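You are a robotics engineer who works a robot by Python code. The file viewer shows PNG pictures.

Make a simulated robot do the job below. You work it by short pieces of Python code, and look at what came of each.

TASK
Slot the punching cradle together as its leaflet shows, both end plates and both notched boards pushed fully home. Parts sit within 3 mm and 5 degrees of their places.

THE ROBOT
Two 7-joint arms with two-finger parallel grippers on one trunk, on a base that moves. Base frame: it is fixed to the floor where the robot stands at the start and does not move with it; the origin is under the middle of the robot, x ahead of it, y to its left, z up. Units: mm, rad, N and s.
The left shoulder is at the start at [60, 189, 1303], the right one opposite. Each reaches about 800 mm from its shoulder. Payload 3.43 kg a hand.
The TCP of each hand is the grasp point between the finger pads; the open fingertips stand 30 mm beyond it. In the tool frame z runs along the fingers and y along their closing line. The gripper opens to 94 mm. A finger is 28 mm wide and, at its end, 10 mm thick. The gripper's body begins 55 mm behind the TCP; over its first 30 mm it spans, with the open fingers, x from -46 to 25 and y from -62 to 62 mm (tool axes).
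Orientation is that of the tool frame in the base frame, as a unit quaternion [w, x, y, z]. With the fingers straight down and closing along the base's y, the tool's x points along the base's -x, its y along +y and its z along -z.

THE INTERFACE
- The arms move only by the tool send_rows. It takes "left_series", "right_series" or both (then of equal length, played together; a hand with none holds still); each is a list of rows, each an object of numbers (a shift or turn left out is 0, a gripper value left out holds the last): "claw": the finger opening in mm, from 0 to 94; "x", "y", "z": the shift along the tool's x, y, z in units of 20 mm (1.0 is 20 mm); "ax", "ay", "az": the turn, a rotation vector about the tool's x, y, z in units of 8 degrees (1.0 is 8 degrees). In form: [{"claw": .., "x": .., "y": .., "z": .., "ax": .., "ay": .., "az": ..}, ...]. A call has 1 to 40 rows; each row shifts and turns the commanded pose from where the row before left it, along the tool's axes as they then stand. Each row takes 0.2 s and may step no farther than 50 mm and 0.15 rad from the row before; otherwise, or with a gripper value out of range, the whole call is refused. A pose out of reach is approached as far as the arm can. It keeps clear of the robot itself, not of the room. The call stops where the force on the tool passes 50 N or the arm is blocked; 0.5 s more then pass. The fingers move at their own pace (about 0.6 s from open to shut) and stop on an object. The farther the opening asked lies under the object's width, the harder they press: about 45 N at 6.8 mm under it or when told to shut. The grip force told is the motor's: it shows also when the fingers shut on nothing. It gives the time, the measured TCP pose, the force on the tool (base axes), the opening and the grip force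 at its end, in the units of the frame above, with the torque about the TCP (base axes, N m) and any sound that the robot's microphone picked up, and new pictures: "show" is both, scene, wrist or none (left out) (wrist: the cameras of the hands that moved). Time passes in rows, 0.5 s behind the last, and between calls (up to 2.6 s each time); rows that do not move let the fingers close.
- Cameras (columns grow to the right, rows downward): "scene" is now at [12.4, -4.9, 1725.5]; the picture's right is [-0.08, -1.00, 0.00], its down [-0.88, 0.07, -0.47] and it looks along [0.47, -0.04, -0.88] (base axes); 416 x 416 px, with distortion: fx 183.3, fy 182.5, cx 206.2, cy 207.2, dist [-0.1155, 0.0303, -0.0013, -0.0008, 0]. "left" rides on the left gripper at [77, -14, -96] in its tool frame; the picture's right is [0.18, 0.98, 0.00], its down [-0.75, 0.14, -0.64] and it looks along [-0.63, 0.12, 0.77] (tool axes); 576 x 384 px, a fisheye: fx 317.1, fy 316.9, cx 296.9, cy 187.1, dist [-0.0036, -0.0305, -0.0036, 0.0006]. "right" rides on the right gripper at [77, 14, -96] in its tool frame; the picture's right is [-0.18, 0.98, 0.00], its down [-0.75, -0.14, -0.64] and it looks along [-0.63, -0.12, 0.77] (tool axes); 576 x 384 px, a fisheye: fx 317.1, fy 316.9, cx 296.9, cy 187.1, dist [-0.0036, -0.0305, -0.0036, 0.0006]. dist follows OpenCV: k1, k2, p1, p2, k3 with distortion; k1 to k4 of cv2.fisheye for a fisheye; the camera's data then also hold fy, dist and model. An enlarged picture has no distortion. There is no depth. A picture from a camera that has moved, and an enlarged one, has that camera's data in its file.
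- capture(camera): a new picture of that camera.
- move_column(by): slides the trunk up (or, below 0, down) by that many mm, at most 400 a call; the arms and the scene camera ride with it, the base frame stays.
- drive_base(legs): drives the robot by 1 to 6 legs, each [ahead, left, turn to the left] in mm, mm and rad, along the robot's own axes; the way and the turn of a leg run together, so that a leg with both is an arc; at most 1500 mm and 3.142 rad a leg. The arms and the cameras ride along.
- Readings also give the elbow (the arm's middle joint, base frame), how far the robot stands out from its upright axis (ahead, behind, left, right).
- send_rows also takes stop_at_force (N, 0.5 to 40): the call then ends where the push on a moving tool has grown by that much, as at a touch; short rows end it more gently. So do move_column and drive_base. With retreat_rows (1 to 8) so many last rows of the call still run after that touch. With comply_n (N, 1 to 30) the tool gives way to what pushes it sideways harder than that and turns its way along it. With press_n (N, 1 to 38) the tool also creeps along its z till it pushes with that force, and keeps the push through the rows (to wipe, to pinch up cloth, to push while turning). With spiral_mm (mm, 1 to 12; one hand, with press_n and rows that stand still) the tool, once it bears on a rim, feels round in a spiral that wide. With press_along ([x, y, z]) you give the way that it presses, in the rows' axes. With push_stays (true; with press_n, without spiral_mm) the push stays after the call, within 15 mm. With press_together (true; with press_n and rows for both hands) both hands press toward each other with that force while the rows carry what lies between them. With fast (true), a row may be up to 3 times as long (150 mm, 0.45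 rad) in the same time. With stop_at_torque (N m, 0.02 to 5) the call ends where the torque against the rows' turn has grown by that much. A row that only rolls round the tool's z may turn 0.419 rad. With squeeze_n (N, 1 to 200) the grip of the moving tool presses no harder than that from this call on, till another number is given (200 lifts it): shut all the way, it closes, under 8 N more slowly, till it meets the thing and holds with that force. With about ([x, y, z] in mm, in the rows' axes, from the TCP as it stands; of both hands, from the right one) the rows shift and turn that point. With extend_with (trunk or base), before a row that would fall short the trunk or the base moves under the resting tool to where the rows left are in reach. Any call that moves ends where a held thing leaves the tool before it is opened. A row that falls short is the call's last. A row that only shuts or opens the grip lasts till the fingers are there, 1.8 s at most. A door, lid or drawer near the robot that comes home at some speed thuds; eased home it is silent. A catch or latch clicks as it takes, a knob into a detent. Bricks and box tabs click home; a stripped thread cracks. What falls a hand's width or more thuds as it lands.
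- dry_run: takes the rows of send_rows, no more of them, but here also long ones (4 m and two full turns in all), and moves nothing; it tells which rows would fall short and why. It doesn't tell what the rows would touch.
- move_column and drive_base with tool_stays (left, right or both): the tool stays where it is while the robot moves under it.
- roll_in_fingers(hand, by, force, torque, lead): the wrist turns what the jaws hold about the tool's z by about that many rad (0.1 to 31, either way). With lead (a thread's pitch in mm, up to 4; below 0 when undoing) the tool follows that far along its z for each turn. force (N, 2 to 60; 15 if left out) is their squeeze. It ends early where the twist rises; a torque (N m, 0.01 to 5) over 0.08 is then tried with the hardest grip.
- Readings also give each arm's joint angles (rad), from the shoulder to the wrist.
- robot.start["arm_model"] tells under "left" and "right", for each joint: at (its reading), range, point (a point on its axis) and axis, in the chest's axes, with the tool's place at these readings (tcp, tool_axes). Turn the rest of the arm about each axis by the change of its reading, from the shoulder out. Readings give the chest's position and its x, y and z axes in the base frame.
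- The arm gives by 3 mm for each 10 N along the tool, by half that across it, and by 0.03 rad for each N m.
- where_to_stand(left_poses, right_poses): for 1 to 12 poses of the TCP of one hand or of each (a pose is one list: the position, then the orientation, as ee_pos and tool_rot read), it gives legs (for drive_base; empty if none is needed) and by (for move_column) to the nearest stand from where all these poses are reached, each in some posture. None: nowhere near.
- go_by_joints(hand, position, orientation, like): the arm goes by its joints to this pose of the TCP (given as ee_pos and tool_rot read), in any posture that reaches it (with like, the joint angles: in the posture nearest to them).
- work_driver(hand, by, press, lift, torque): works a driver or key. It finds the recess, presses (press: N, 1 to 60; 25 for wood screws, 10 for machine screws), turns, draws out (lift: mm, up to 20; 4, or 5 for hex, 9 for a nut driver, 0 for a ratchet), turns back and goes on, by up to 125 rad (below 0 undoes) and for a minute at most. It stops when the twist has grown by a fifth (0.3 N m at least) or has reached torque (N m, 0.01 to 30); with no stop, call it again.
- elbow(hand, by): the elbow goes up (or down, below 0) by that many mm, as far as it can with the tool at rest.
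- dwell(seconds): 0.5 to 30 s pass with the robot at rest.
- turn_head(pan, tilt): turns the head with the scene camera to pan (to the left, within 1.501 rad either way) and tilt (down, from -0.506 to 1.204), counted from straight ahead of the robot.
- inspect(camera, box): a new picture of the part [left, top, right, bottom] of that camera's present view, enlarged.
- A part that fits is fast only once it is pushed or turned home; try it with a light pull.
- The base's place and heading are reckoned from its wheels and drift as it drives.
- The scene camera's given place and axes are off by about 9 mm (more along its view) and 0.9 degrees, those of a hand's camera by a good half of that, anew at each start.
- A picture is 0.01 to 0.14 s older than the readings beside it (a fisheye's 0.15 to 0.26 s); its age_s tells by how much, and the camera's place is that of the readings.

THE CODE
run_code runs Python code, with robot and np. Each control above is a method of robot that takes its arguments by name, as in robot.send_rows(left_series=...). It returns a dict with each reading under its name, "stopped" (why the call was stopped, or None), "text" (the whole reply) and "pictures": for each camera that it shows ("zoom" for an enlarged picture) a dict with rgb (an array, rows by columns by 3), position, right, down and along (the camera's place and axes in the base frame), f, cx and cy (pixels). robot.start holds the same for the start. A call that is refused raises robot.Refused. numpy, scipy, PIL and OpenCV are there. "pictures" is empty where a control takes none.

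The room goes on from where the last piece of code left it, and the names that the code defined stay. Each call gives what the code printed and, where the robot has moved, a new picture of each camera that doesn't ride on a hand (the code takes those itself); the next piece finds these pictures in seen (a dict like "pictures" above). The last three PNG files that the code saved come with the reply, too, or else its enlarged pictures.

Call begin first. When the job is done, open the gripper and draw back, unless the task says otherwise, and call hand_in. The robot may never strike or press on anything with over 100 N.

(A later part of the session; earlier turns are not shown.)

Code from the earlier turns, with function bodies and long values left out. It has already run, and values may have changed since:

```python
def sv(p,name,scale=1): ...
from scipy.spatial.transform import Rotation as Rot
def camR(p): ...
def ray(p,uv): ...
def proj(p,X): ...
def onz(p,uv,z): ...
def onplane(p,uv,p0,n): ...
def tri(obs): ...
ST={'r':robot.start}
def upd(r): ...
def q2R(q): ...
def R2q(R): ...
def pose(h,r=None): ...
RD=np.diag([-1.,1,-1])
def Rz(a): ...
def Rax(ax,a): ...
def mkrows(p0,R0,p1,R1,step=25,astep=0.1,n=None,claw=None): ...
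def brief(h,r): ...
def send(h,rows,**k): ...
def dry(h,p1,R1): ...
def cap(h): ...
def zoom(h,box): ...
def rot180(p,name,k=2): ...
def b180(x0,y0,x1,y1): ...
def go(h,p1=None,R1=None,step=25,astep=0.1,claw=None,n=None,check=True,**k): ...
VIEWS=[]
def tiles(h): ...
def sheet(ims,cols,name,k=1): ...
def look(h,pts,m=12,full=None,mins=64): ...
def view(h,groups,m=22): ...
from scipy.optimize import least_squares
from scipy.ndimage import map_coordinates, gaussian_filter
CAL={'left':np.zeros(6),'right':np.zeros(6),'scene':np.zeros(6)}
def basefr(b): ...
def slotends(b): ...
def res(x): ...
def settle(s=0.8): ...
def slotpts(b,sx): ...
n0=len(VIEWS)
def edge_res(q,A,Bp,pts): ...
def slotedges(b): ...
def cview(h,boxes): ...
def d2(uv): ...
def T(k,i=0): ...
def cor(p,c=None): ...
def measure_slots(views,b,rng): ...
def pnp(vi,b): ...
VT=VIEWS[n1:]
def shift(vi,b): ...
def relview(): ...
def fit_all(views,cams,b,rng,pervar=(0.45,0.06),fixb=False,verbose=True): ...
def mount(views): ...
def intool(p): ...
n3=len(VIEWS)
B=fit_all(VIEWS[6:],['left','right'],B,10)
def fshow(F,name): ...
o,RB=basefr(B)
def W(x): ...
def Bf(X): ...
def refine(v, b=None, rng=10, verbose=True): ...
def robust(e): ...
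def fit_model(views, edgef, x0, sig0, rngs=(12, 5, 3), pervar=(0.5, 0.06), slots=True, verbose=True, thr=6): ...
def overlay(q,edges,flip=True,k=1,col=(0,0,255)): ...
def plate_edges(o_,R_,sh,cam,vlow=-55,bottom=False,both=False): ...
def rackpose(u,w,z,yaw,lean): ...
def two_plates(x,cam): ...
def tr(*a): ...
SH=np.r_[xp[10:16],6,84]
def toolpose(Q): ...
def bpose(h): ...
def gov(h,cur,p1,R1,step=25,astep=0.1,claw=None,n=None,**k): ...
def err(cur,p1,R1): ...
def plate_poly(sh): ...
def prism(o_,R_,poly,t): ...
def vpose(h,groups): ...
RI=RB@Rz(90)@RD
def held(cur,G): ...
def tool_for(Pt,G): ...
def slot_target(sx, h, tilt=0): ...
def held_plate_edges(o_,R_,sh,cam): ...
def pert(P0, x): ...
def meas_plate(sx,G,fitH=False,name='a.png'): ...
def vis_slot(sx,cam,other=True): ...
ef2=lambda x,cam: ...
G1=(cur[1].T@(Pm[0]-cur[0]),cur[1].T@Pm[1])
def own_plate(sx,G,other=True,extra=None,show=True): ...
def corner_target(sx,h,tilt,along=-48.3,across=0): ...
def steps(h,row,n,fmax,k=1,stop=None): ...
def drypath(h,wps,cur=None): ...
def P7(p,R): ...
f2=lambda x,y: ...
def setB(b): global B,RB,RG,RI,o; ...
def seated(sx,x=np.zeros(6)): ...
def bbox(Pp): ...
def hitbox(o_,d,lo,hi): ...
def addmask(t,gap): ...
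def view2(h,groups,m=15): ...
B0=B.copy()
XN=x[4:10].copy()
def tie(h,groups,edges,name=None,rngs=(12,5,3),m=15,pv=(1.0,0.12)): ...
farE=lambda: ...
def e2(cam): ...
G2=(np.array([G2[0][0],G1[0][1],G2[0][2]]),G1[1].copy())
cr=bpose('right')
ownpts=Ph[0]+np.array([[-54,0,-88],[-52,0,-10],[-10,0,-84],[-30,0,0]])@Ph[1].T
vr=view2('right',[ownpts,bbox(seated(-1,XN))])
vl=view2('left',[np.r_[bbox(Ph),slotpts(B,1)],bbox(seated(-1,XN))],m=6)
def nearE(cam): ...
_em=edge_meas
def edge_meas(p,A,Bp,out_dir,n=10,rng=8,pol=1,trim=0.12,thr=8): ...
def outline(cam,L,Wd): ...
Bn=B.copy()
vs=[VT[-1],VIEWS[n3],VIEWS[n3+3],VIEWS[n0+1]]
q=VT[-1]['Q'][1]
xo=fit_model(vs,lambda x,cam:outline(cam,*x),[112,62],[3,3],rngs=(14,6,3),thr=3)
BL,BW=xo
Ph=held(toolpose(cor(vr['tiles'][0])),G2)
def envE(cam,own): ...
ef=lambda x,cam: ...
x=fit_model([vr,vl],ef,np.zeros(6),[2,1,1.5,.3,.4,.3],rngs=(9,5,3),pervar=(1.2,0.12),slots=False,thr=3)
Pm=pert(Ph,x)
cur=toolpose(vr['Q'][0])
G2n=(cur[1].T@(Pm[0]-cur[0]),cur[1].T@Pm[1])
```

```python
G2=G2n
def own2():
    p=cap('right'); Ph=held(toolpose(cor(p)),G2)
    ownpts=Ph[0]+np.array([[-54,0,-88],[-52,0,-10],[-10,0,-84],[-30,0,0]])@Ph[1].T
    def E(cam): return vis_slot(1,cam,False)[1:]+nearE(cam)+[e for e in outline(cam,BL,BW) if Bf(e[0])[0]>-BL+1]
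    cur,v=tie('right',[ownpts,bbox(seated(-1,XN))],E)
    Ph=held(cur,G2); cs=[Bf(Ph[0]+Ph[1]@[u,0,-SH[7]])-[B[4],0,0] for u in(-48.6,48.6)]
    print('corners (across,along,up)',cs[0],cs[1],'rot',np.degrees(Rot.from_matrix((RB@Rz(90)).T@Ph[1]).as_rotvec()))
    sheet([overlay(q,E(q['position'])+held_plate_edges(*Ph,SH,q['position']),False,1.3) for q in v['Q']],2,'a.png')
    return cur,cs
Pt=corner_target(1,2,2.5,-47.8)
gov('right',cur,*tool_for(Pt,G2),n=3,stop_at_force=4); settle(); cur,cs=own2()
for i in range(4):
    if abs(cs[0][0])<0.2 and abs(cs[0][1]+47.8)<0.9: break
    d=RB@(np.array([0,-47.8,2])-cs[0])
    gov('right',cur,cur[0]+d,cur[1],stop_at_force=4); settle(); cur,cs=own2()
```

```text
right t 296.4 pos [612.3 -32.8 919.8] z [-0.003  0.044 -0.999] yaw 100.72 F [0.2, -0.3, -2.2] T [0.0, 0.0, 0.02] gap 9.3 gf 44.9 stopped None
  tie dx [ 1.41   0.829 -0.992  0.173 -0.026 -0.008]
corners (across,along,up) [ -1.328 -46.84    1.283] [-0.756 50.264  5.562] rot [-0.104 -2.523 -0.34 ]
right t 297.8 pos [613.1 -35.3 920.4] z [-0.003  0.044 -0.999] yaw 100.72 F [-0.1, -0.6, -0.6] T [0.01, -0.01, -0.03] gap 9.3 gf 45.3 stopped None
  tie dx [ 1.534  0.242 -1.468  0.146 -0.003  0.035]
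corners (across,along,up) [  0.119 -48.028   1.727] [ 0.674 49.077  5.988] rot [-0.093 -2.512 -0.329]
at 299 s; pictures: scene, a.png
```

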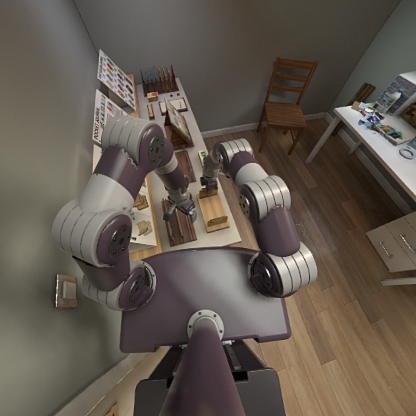

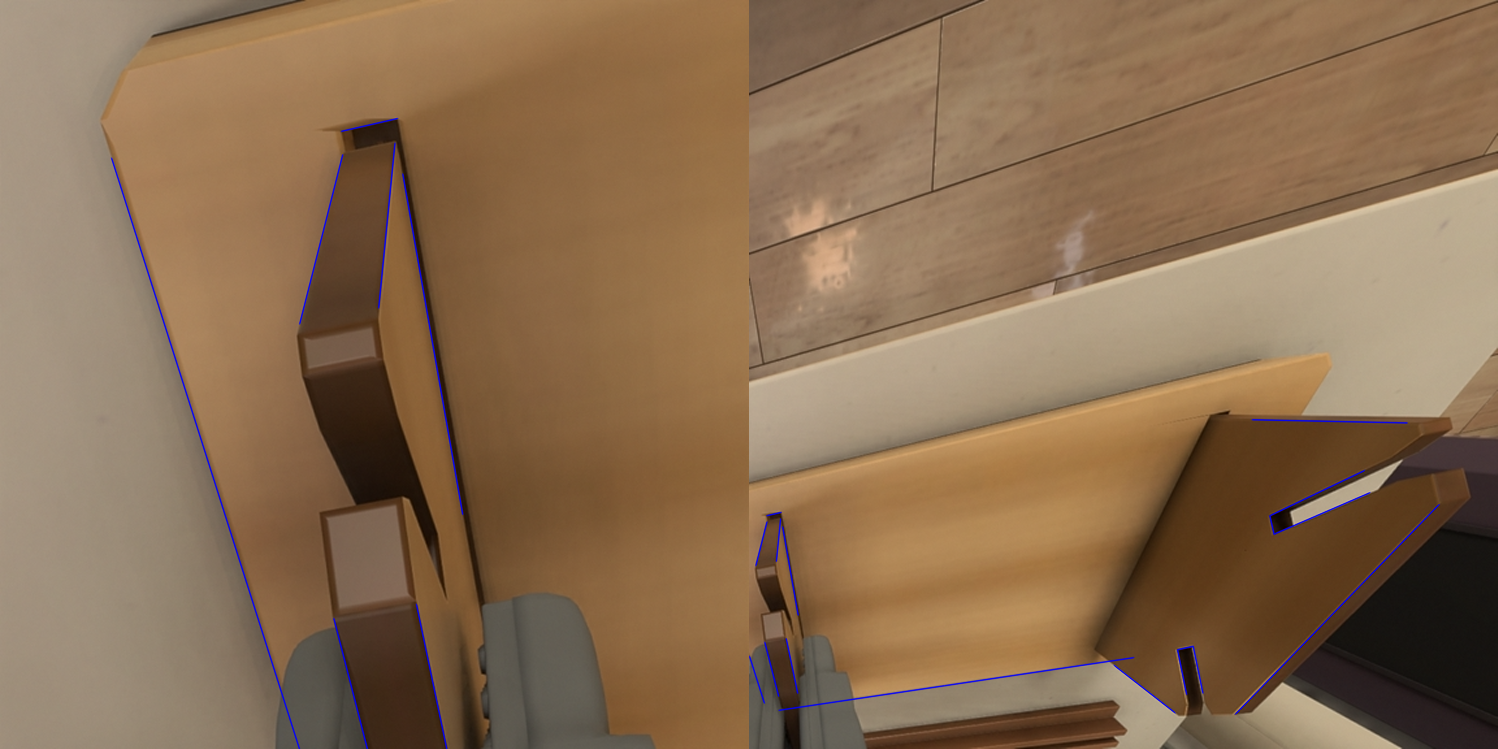

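```python
gov('right',cur,cur[0]+[0,0,-4.5],cur[1],n=4,stop_at_force=5); r=settle(); print(r['right_force'],r['right_ft_torque'])
cur,cs=own2()
```

```text
right t 300.0 pos [613.2 -34.2 915.6] z [-0.011  0.046 -0.999] yaw 100.8 F [0.5, 0.0, -0.5] T [0.01, -0.08, 0.03] gap 9.3 gf 44.3 stopped None
[-0.3, -0.6, -0.9] [-0.02, -0.03, 0.0]
  tie dx [ 1.102  0.895 -0.37   0.114  0.018 -0.059]
corners (across,along,up) [ -0.536 -47.699  -2.413] [-0.065 49.396  2.087] rot [ 0.159 -2.654 -0.274]
at 301 s; pictures: scene, a.png
```

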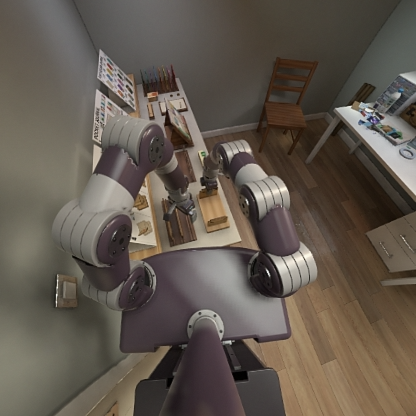

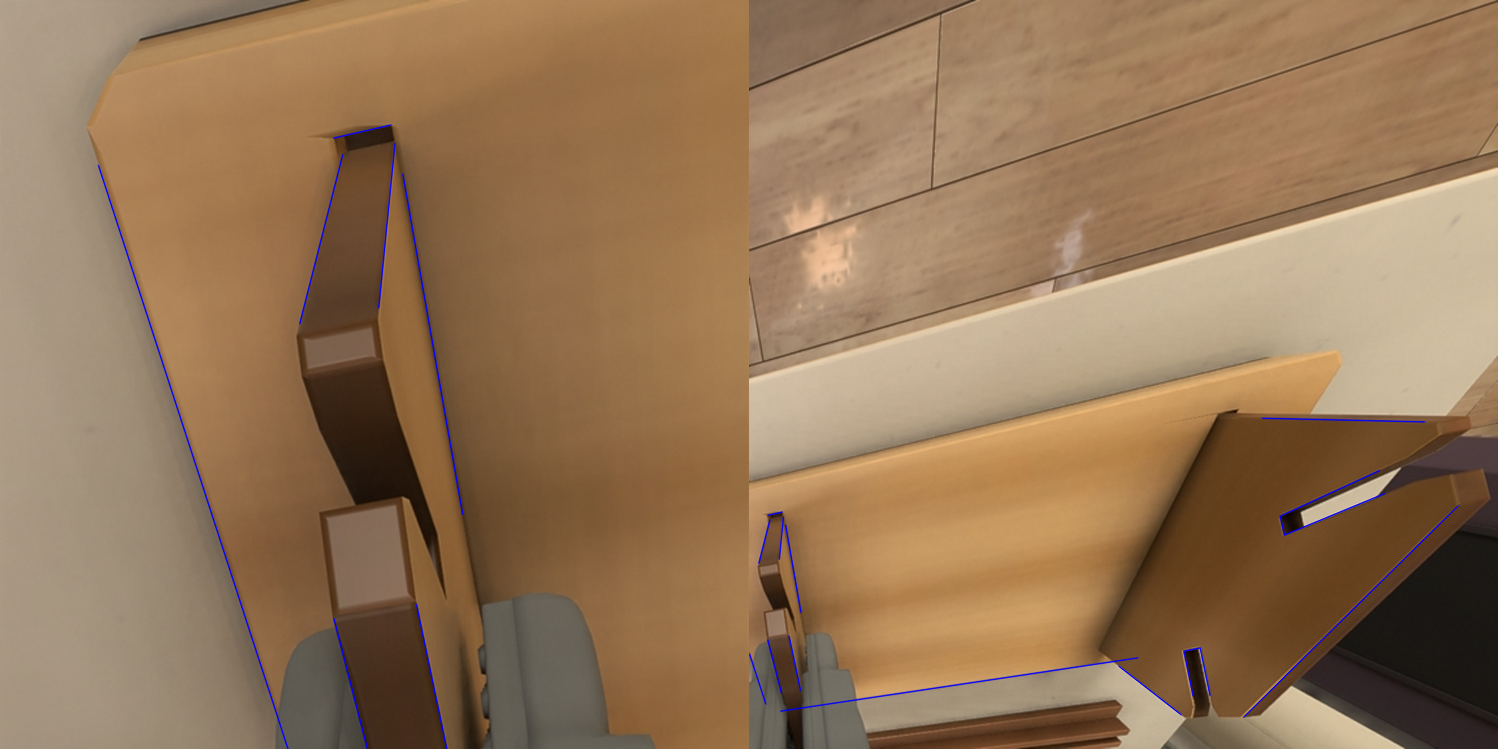

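```python
Pt=slot_target(1,-4); Pt=(Pt[0]+RB@[0,0.3,0],Pt[1])
gov('right',cur,*tool_for(Pt,G2),n=6,stop_at_force=6); r=settle(); print(r['right_force'],r['right_ft_torque'])
cur,cs=own2()
if max(cs[0][2],cs[1][2])<-2 and np.linalg.norm(r['right_force'])<4:
    r=steps('right',dict(z=1.5/20),16,22)
    cur,cs=own2()
```

```text
right t 302.2 pos [612.7 -31.9 913.2] z [ 0.    0.01 -1.  ] yaw 101.12 F [-0.6, 0.4, -0.9] T [-0.02, 0.05, -0.02] gap 9.3 gf 45.0 stopped None
[-1.0, -0.1, -0.3] [0.03, 0.02, 0.0]
  tie dx [-0.133  0.86  -0.421  0.06   0.022  0.04 ]
corners (across,along,up) [  0.167 -47.997  -3.197] [-0.044 49.201 -2.624] rot [-0.002 -0.338  0.124]
0 [85.3 -0.5 68. ] Ftool [ 0.1  0.2 -0.8] T [-0.02 -0.01  0.  ] 9.3 None []
1 [86.2 -0.2 66.3] Ftool [0.2 0.  1.2] T [-0.   -0.03 -0.02] 9.3 None []
2 [87.4  0.2 64.7] Ftool [ 0.7  0.1 -0.2] T [ 0.01 -0.01 -0.02] 9.3 None []
3 [86.2  0.7 63.9] Ftool [ 0.8 -1.8 -0.4] T [ 0.09 -0.    0.07] 9.3 None []
4 [86.1  0.1 63.3] Ftool [ 0.7 -0.5 -0. ] T [ 0.09 -0.    0.03] 9.3 None []
5 [85.6 -0.1 60.1] Ftool [ 1.4 -0.3  0.9] T [0.   0.05 0.03] 9.3 None []
6 [85.5 -0.2 59.8] Ftool [-0.  -0.8  0.4] T [ 0.02 -0.01 -0.01] 9.3 None []
7 [86.1 -1.  57.8] Ftool [ 0.1 -0.5 -1.1] T [-0.02  0.1  -0.  ] 9.3 None []
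8 [86.3 -0.7 57.6] Ftool [-0.3  0.6 -4.5] T [-0.08  0.21  0.02] 9.3 None []
9 [86.1 -0.6 57.4] Ftool [-0.1 -0.6 -5.9] T [0.   0.25 0.01] 9.3 None []
10 [86.2 -0.5 57.3] Ftool [  0.1   0.5 -11. ] T [-0.07  0.25  0.02] 9.3 None []
11 [85.7  0.8 58.7] Ftool [  0.7   1.1 -13.9] T [-0.11  0.23  0.02] 9.3 None []
12 [86.   0.8 58.7] Ftool [ -0.4   3.2 -18. ] T [-0.14  0.24  0.07] 9.3 None []
13 [86.1  0.6 58.6] Ftool [ -1.    1.2 -20. ] T [-0.17  0.25  0.09] 9.3 None []
14 [86.9  1.3 58.7] Ftool [ -0.6   2.5 -25.1] T [-0.17  0.17  0.06] 9.3 None []
  tie dx [ 0.987  1.43  -0.672  0.205  0.159 -0.12 ]
corners (across,along,up) [  1.088 -47.802 -14.498] [  0.829  49.397 -14.548] rot [-0.105  0.029  0.153]
at 319 s; pictures: scene, a.png
```

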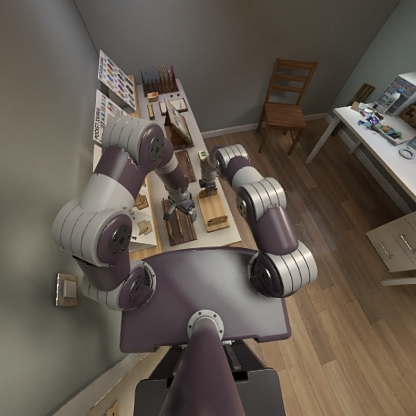

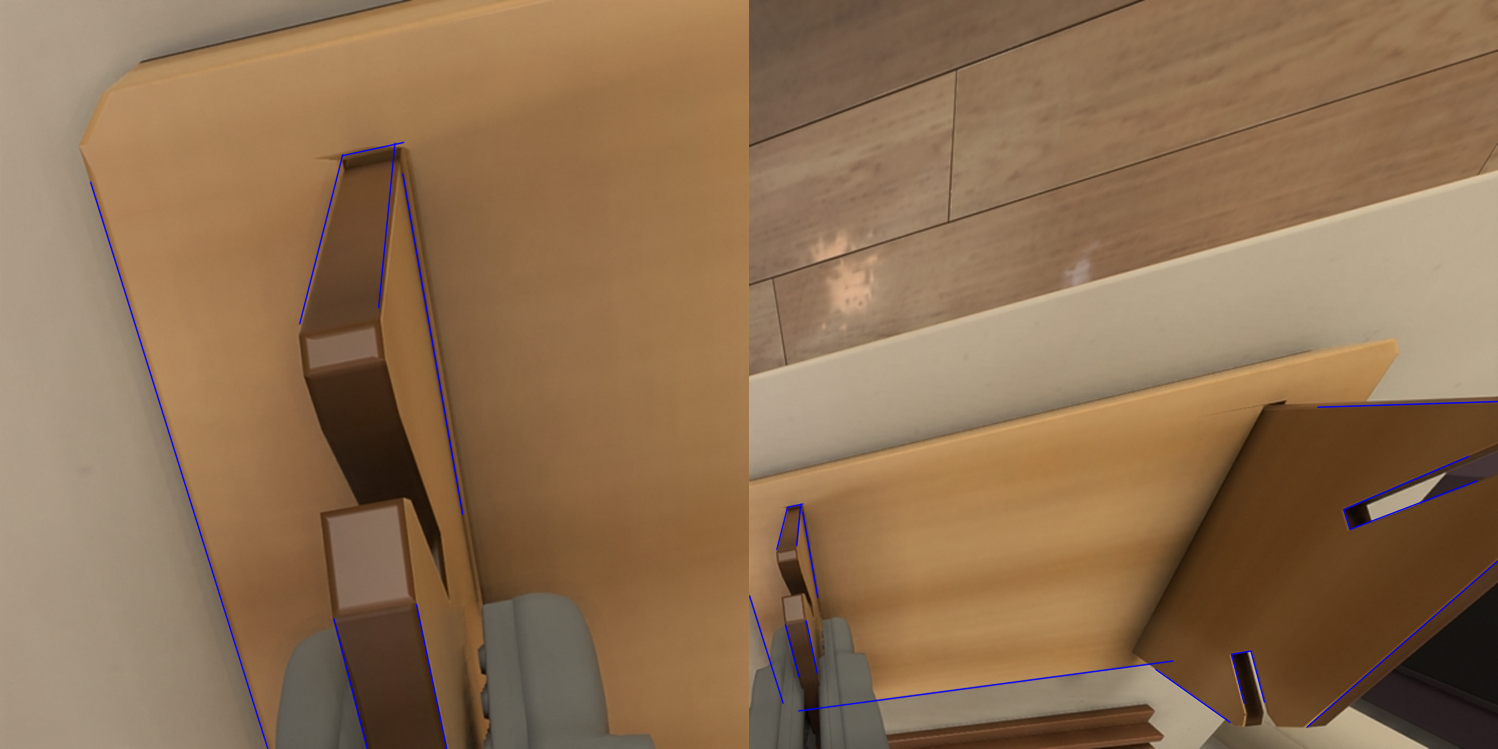

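```python
r=steps('right',dict(z=-2.0/20,y=0.2/20),4,40)
r=send('right',[dict(claw=30)]); settle(0.5)
cur=bpose('right')
gov('right',cur,cur[0]+[0,0,75],cur[1],step=15,stop_at_force=8)
go('left',[400,170,1120],Rz(0)@RD)
go('right',W([-50,40,165]),RB@Rz(100)@RD,claw=94); settle()
bpts=lambda w,u0,u1:W([[u0,w,-10],[u1,w,-10],[u0,w,62],[u1,w,62]])
BV=[view2('right',[bpts(190,-115,-50),bpts(190,-50,30),bbox(seated(-1,XN))],m=8)]
go('right',W([70,40,165]),RB@Rz(100)@RD); settle()
BV.append(view2('right',[bpts(190,50,115),bpts(190,-30,50),bbox(seated(1))],m=8))
sheet([t['rgb'][::-1,::-1] for v in BV for t in v['tiles']],3,'a.png')
```

```text
0 [87.   1.3 58.7] Ftool [ -0.7   2.4 -21.4] T [-0.17  0.23  0.04] 9.3 None []
1 [86.9  1.2 58.8] Ftool [ -0.8   1.4 -16.4] T [-0.14  0.2   0.09] 9.3 None []
2 [86.9  0.1 58.1] Ftool [ -0.4   0.5 -10.7] T [0.01 0.19 0.1 ] 9.3 None []
3 [86.5  0.1 58.1] Ftool [ 0.9  0.1 -5.7] T [ 0.02  0.16 -0.01] 9.3 None []
right t 323.6 pos [613.1 -31.9 902.1] z [-0.     0.003 -1.   ] yaw 101.2 F [0.1, 0.2, 1.0] T [0.04, -0.01, 0.01] gap 30.2 gf 0.2 stopped None
right t 327.5 pos [611.5 -30.9 974.5] z [-0.     0.003 -1.   ] yaw 101.2 F [0.0, 0.1, -0.5] T [-0.01, 0.01, 0.0] gap 30.2 gf 0.0 stopped None
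left t 329.9 pos [ 399.1  168.8 1121. ] z [ 0.  0. -1.] yaw -0.0 F [-0.4, 0.1, -0.6] T [0.01, -0.02, -0.02] gap 93.7 gf 0.0 stopped None
right t 331.7 pos [ 471.2  -20.4 1007.1] z [ 0.004 -0.005 -1.   ] yaw 111.03 F [-0.3, 0.6, -0.6] T [0.01, 0.03, -0.01] gap 94.0 gf 0.1 stopped None
right t 334.0 pos [ 588.3    4.5 1010.8] z [-0.002  0.004 -1.   ] yaw 111.03 F [0.3, -0.4, -0.1] T [0.01, 0.0, 0.0] gap 94.0 gf 0.1 stopped None
at 335 s; pictures: scene, a.png
```

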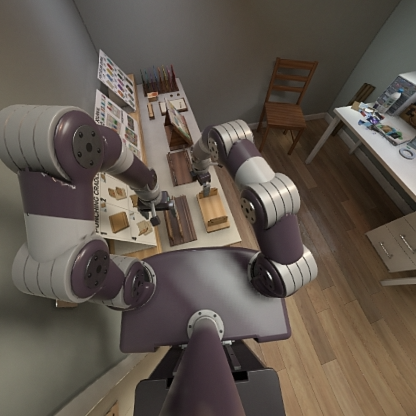

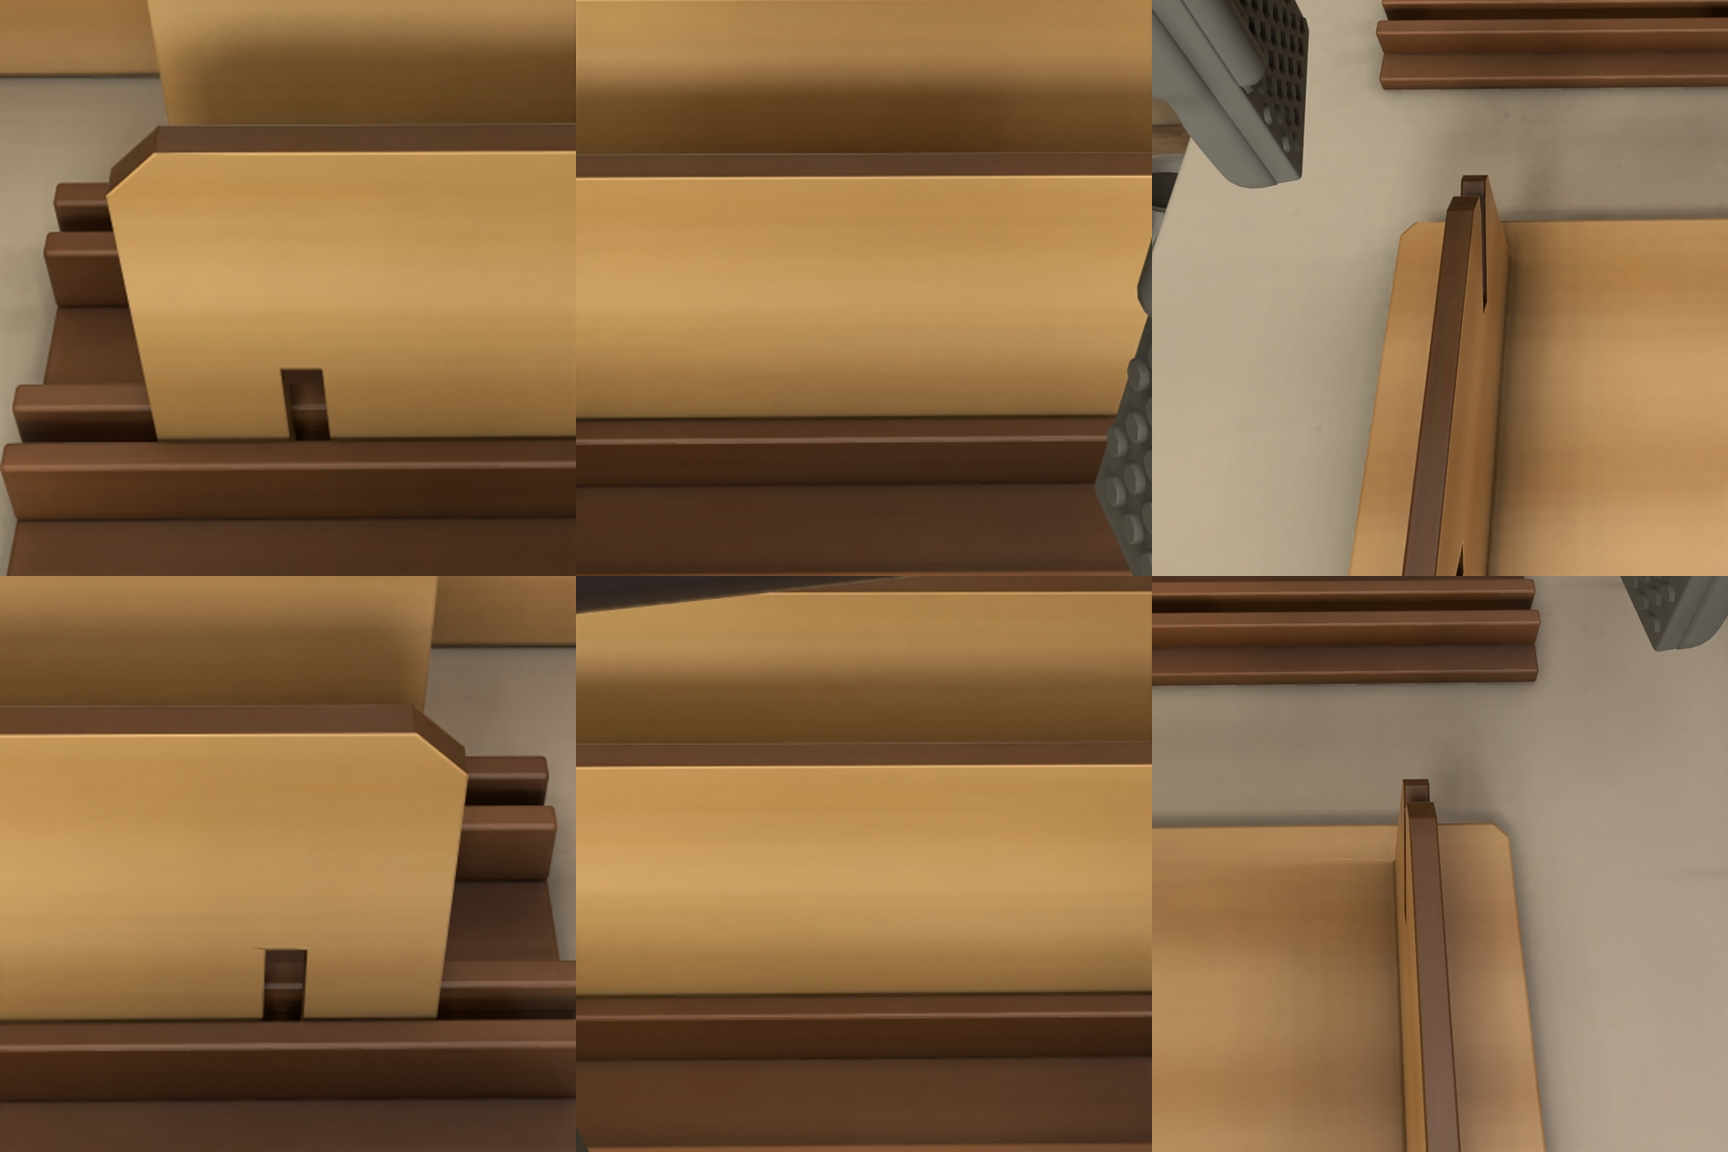

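```python
for pos,yaw,gs in [(W([10,30,175]),45,[bpts(190,50,115),bbox(seated(1)),bpts(241,50,115)]),(W([0,-20,200]),100,[bpts(190,-115,-50),bpts(190,50,115),bbox(seated(-1)),bbox(seated(1))]),(W([-10,30,175]),155,[bpts(190,-115,-50),bbox(seated(-1)),bpts(241,-115,-50)])]:
    go('right',pos,RB@Rz(yaw)@RD,astep=0.13); settle()
    BV.append(view2('right',gs,m=8))
# board shape: hl, chamfer, notch centre, notch half width, notch end depth, t, H
def board_edges(o_,R_,bs,cam,vlow=-56,pol=1):
    hl,ch,un,nw,vn,t,H=bs; sg=np.sign((cam-o_)@R_[:,1]); w=sg*t/2
    pt=lambda u,v:o_+R_@np.array([u,w,v]); dr=lambda u,v:R_@np.array([u,0,v]); E=[]
    for s_ in(-1,1):
        E.append((pt(s_*(hl-ch),0),pt(s_*30,0),dr(0,-1),10,pol))
        E.append((pt(s_*(hl-ch),0),pt(s_*hl,-ch),dr(-s_,-1),3,pol))
        E.append((pt(s_*hl,-ch),pt(s_*hl,vlow),dr(-s_,0),8,0))
        for k in(-1,1): E.append((pt(s_*un+k*nw,-vn),pt(s_*un+k*nw,vlow),dr(k,0),4,pol))
        E.append((pt(s_*un-nw,-vn),pt(s_*un+nw,-vn),dr(0,1),3,pol))
    return E
def plE(sx,x,cam,strict=True):
    Pp=seated(sx,x); c=Pp[1].T@(cam-Pp[0])
    E=[(a,b,d,n,0 if n==8 else pol) for a,b,d,n,pol in plate_edges(*Pp,SH,cam)]
    if abs(c[1])<35: E=[e if i==0 else e[:3]+(0,0) for i,e in enumerate(E)]
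    return E
def ef(x,cam):
    bs=np.r_[x[17:22],SH[6],75]
    return plE(-1,x[:6],cam)+plE(1,x[6:12],cam)+board_edges(*rackpose(*x[12:17]),bs,cam)+outline(cam,BL,BW)
x0=np.r_[XN,0.5,0,0,0,0,0, -0.5,190,60.5,0,0, 109.7,7.5,84.4,3.3,45]
sheet([overlay(cor(t),ef(x0,cor(t)['position'])) for v in BV for t in v['tiles']],4,'a.png',0.75)
```

```text
right t 336.8 pos [ 531.9  -18.9 1017.5] z [-0.002 -0.001 -1.   ] yaw 55.69 F [0.9, 0.4, 1.0] T [0.01, 0.0, 0.01] gap 94.0 gf 0.0 stopped None
right t 339.5 pos [ 530.6  -68.7 1044.3] z [-0.001  0.006 -1.   ] yaw 110.94 F [0.5, 0.7, 0.0] T [0.0, 0.0, -0.01] gap 94.0 gf 0.0 stopped None
right t 342.4 pos [ 512.3  -21.3 1020.3] z [-0.001 -0.008 -1.   ] yaw 165.86 F [-0.3, -0.4, 1.2] T [0.01, 0.01, 0.03] gap 94.0 gf 0.1 stopped None
at 343 s; pictures: scene, a.png
```

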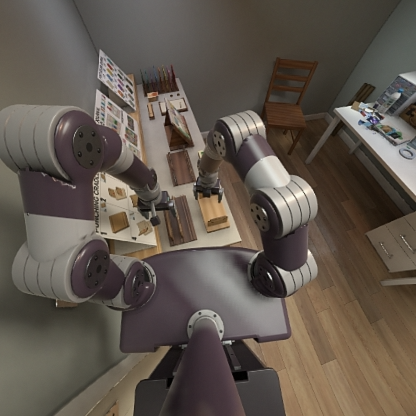

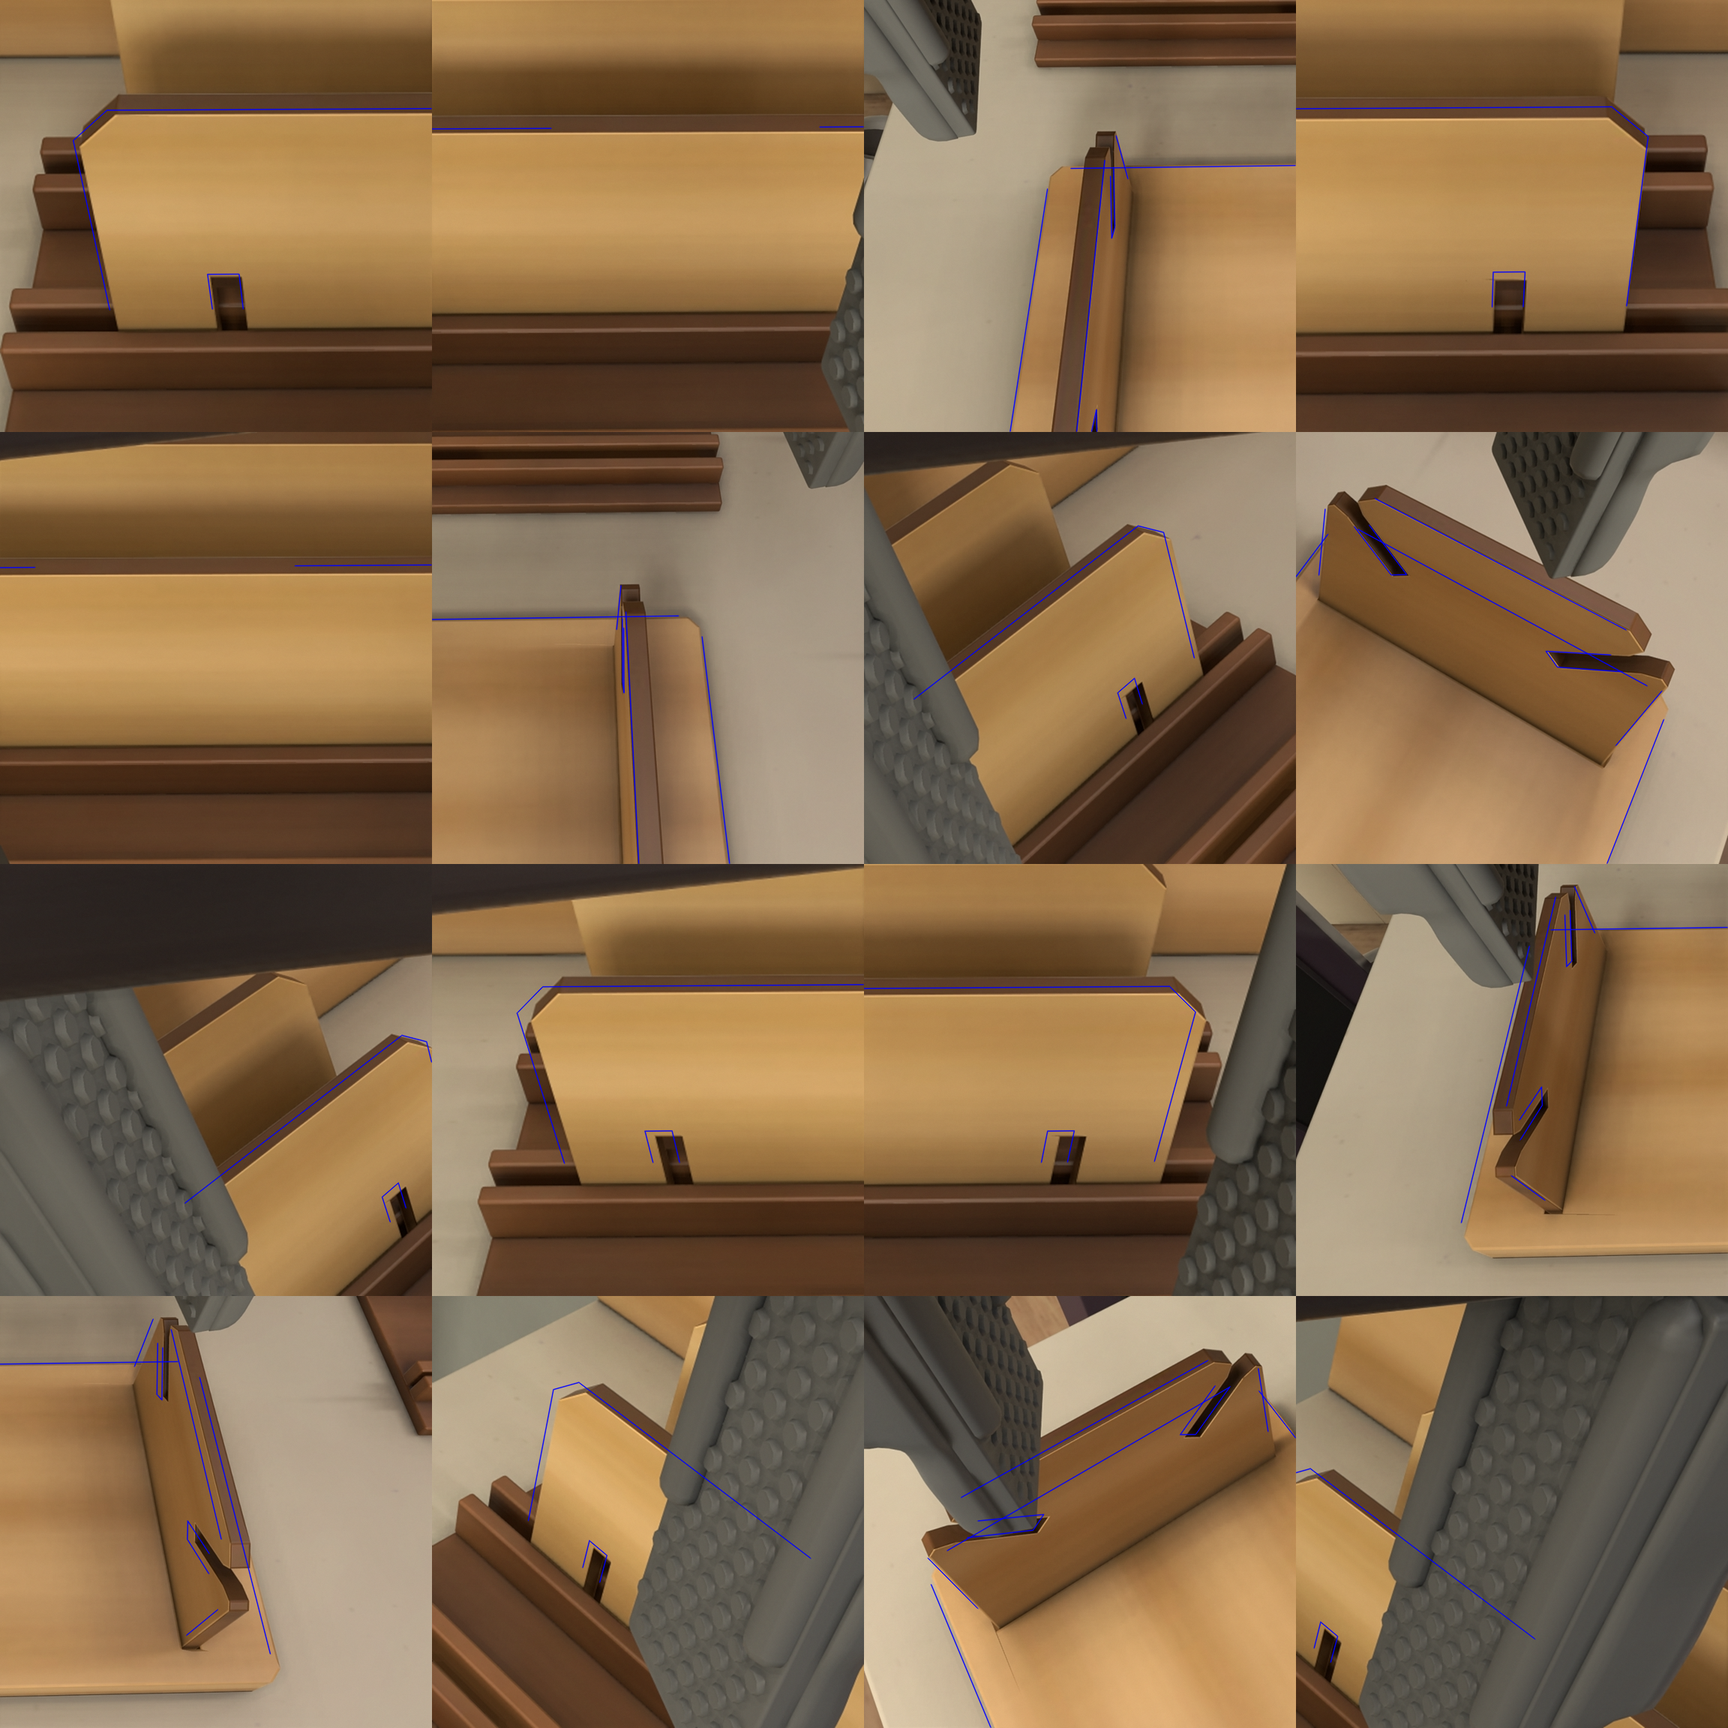

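```python
def occluded(q,a,b,pts,occ):
    d=ray(q,pts); c=np.array(q['position']); e=(b-a)/np.linalg.norm(b-a)
    de=d@e; w=a-c; tt=((d@w)-de*(w@e))/(1-de**2)
    bad=np.zeros(len(pts),bool)
    for oo,R,lo,hi in occ:
        cl=R.T@(c-oo); dl=d@R
        with np.errstate(divide='ignore',invalid='ignore'):
            t1=(np.array(lo)-cl)/dl; t2=(np.array(hi)-cl)/dl
        tn=np.minimum(t1,t2).max(1); tf=np.maximum(t1,t2).min(1)
        bad|=(tf>=tn)&(tf>0)&(tf<tt-3)
    return bad
def fit_model(views,edgef,x0,sig0,rngs=(12,5,3),pervar=(0.5,0.06),slots=False,verbose=True,thr=3,occf=None):
    x0=np.array(x0,float); sig0=np.array(sig0,float); x=x0.copy(); nx=len(x); pv=np.repeat(pervar,3)
    D=np.array([v.get('dx',np.zeros(6))/pv for v in views]); SE=slotedges(B) if slots else []
    for rg in rngs:
        M=[]; occ=occf(x) if occf else []
        for vi,v in enumerate(views):
            for ti,t in enumerate(v['tiles']):
                im=None
                if 'g' not in t: t['g']=gaussian_filter(np.asarray(t['rgb'],float)@[0.5,0.4,0.1],0.7)
                if 'gb' not in t:
                    im=np.asarray(t['rgb'],float); t['gb']=gaussian_filter(200*(im[...,2]+5)/(im[...,0]+5),0.8)
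                q=cor(t,CAL[t['cam']]+D[vi]*pv); v['c0']=cor(t)['position']
                E=edgef(x,v['c0'])+[(a,b,d,n,1) for a,b,d,n in SE]
                for ei,(a,b,d,n,pol) in enumerate(E):
                    if n==0: continue
                    if ((np.array([a,b])-q['position'])@q['along']).min()<20: continue
                    pts=edge_meas(q,a,b,d,n,rg,pol,trim=0.2 if n<=4 else 0.06,thr=thr)
                    if len(pts) and 'mask' in t: pts=pts[t['mask'][np.int32(pts[:,1]),np.int32(pts[:,0])]]
                    if len(pts) and occ: pts=pts[~occluded(q,a,b,pts,occ)]
                    if len(pts)>=1: M.append((vi,ti,ei,pts))
        cacheE={};cacheQ={}
        def f(y,raw=False):
            out=[]; kx=y[:nx].tobytes(); grp={}
            for vi,ti,ei,pts in M:
                d_=y[nx+6*vi:][:6]; kq=(vi,ti,d_.tobytes())
                if kq not in cacheQ:
                    t=views[vi]['tiles'][ti]; q=cor(t,CAL[t['cam']]+d_*pv); cacheQ[kq]=(q['position'],np.array([q['right'],q['down'],q['along']]),q['f'],np.array([q['cx'],q['cy']]))
                if (vi,kx) not in cacheE: cacheE[vi,kx]=np.array([e[:2] for e in edgef(y[:nx],views[vi]['c0'])+SE])
                c,R,f_,cc=cacheQ[kq]; X=(cacheE[vi,kx][ei]-c)@R.T; e=X[:,:2]/X[:,2:]*f_+cc; t_=e[1]-e[0]
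                out.append((pts-e[0])@np.array([-t_[1],t_[0]])/np.hypot(*t_))
            e=np.concatenate(out)
            if raw: return e
            return np.r_[robust(e/max(0.4,rg/8)),(y[:nx]-x0)/sig0,y[nx:]]
        s=least_squares(f,np.r_[x,D.ravel()],x_scale='jac',max_nfev=25); x=s.x[:nx]; D=s.x[nx:].reshape(-1,6)
    sd=np.sqrt(np.diag(np.linalg.inv(s.jac.T@s.jac)))[:nx]
    for v,d in zip(views,D): v['dx']=d*pv; v['Q']=[cor(t,CAL[t['cam']]+v['dx']) for t in v['tiles']]
    e=f(s.x,True); ST['fit']=(len(e),np.median(np.abs(e)),(np.abs(e)<1).mean()); ST['M']=M
    if verbose: print('x',x,'\nsd',sd,'n',len(e),'med',round(np.median(np.abs(e)),3),'inl',round((np.abs(e)<1).mean(),2))
    return x
def plbox(Pp,m=1): return (Pp[0],Pp[1],[-SH[0]-m,-3-m,-SH[7]],[SH[0]+m,3+m,m])
def bdbox(Pp,bs,m=1): return (Pp[0],Pp[1],[-bs[0]-m,-3-m,-bs[6]-m],[bs[0]+m,3+m,m])
x0[13]=189;x0[14]=59.7
x=fit_model(BV,ef,x0,[.5,.3,1,1.5,.2,.3]*2+[2,2,2,.5,2,1,1,1,.5,2],rngs=(16,8,4,3),pervar=(0.8,0.1),occf=lambda x:[plbox(seated(-1,x[:6])),plbox(seated(1,x[6:12]))])
print([v['dx'] for v in BV])
sheet([overlay(q,ef(x,q['position'])) for v in BV for q in v['Q']],4,'a.png',0.75)
```

```text
x [  0.48   -0.14   -0.26   -0.007   0.048  -0.105   0.458   0.041  -0.474   0.062  -0.119   0.245  -0.284 188.982  59.376  -0.027  -0.029 109.31    7.98
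  84.455   3.28   44.706] 
sd [0.071 0.095 0.133 0.07  0.078 0.038 0.067 0.094 0.135 0.066 0.074 0.04  0.084 0.274 0.288 0.033 0.102 0.1   0.04  0.076 0.011 0.094] n 491 med 0.12 inl 1.0
[array([ 0.323, -0.338, -0.61 ,  0.072, -0.005, -0.057]), array([-0.284,  0.703, -0.239,  0.063,  0.052, -0.114]), array([ 0.635, -0.316, -0.817, -0.072,  0.013, -0.061]), array([ 1.896,  0.517,  0.845,  0.067,  0.088, -0.012]), array([ 1.452, -0.029,  0.408, -0.112,  0.045, -0.082])]
at 343 s; pictures: a.png
```

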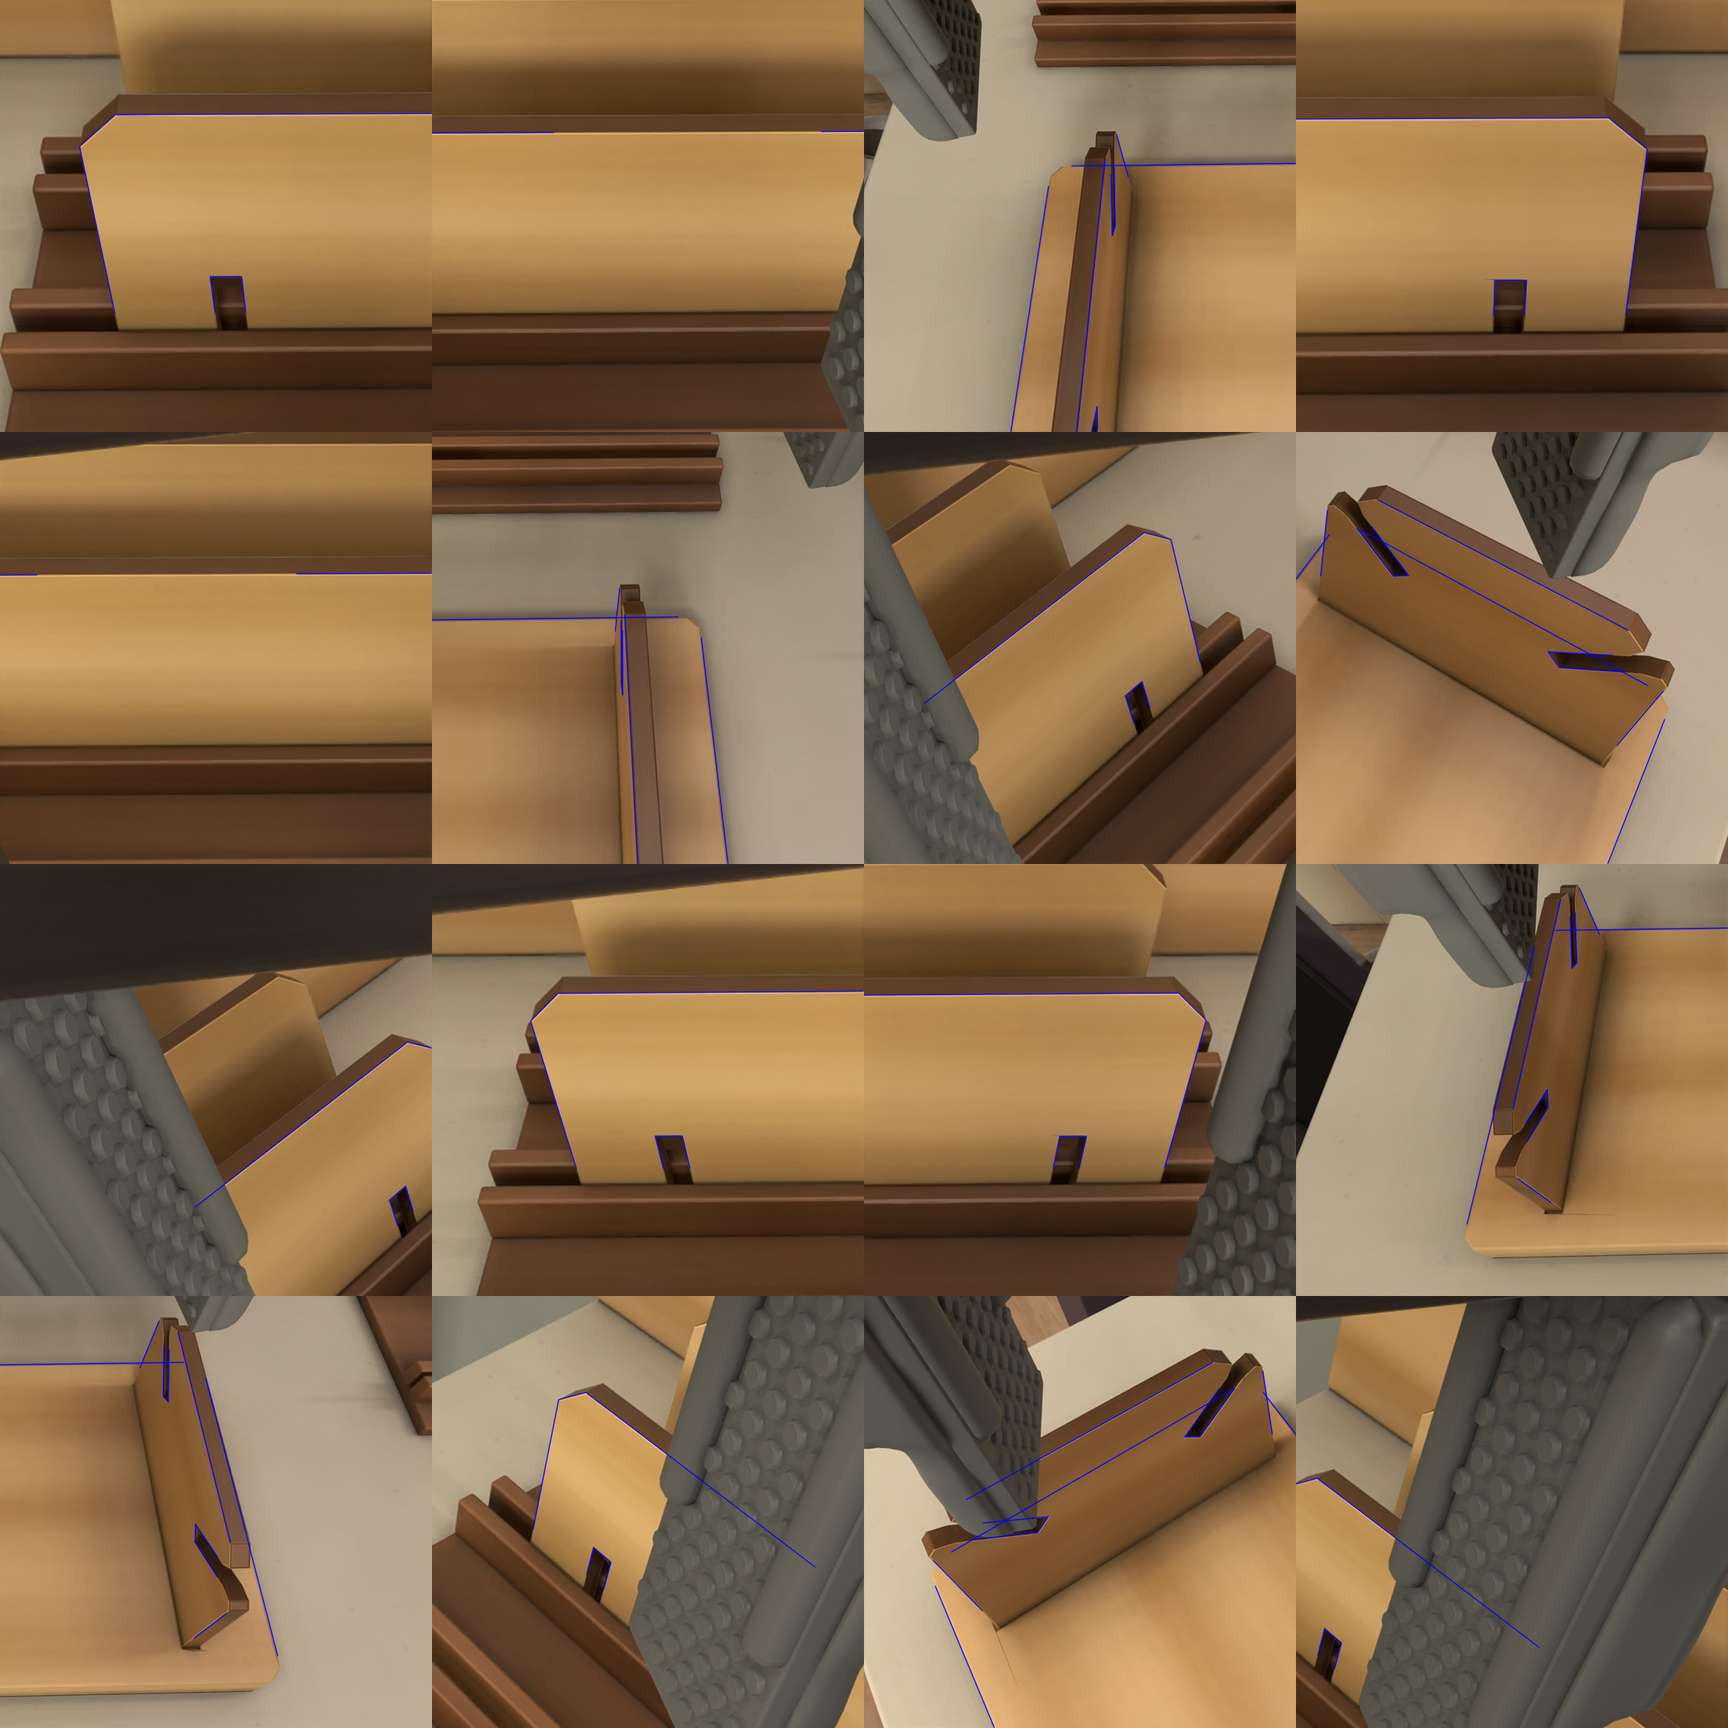

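```python
XN=x[:6].copy(); XF=x[6:12].copy(); XB1=x[12:17].copy(); BS=np.r_[x[17:22],SH[6],74.3]
def board_target(side,out=0,du=0,dn=0):  # side -1: right(-w), +1: left; out: mm from home; returns top-edge-middle pose
    apex=W([0.05,0.47,SH[7]-13.9-0.37-SH[2]]); R=RB@Rax([1,0,0],-45*side)
    return apex+R@np.array([du,dn,SH[5]+BS[4]+out]),R
def Gnom(pitch=0,depth=10,du=0):
    Rt=Rax([0,1,0],-pitch)@RD; pt=np.array([du,0,-depth]); return (-Rt.T@pt,Rt.T)
PB1=rackpose(*XB1); PB2=rackpose(XB1[0],239,XB1[2],0,0)
for pitch in(0,15):
    G=Gnom(pitch); up=lambda P_,h:(P_[0]+[0,0,h],P_[1])
    print('pitch',pitch)
    drypath('right',[(W([0,60,170]),RB@Rz(80)@RD),tool_for(up(PB1,60),G),tool_for(PB1,G),tool_for(up(PB1,110),G),tool_for((W([0,-60,175]),RB),G),tool_for(board_target(-1,75),G),tool_for(board_target(-1,0),G)])
    drypath('left',[tool_for(up(PB2,60),G),tool_for(PB2,G),tool_for(up(PB2,80),G),tool_for(board_target(1,75),G),tool_for(board_target(1,0),G)])
```

```text
pitch 0
waypoint rows [4, 8, 9, 11, 15, 18, 19]
right hand would fall short: row 9, 10, 18 (row 9: the arm would meet the other arm; short by 40.0 mm and 0.0 rad; another posture of the arm reaches the last pose; with extend_with the robot looks for a place from which the rows are in reach)
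waypoint rows [3, 4, 5, 8, 9]
every row is in reach
pitch 15
waypoint rows [4, 9, 10, 12, 16, 19, 20]
right hand would fall short: row 9, 10, 11, 12, 13 (row 9: the arm would meet the other arm; short by 30.0 mm and 0.297 rad; another posture of the arm reaches the last pose; with extend_with the robot looks for a place from which the rows are in reach)
waypoint rows [3, 4, 5, 8, 9]
every row is in reach
at 343 s; pictures: scene
```

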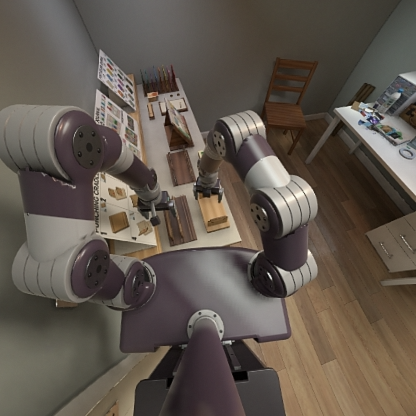

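```python
go('left',[400,200,1210],Rz(0)@RD)
go('left',[370,300,1220],Rz(10)@RD)
for pitch in(0,12):
    G=Gnom(pitch)
    drypath('right',[(W([0,60,170]),RB@Rz(80)@RD),tool_for(up(PB1,60),G),tool_for(PB1,G),tool_for(up(PB1,110),G),tool_for((W([0,-60,175]),RB),G),tool_for(board_target(-1,75),G),tool_for(board_target(-1,55),G),tool_for(board_target(-1,0),G)])
```

```text
left t 344.4 pos [ 398.6  199.9 1212.5] z [ 0.002 -0.002 -1.   ] yaw 0.0 F [-0.6, 0.4, -0.3] T [0.02, 0.0, -0.05] gap 93.7 gf 0.0 stopped None
left t 346.0 pos [ 370.5  300.  1217. ] z [-0.004 -0.002 -1.   ] yaw 9.98 F [0.2, -0.8, -0.5] T [-0.01, -0.02, -0.03] gap 93.7 gf 0.1 stopped None
waypoint rows [4, 8, 9, 11, 15, 18, 19, 20]
right hand would fall short: row 18 (row 18: joint 6 at its end (1 is at the shoulder); short by 4.0 mm and 0.052 rad; another posture of the arm reaches the last pose; with extend_with the robot looks for a place from which the rows are in reach)
waypoint rows [4, 9, 10, 12, 16, 19, 20, 21]
every row is in reach
at 346 s; pictures: scene
```

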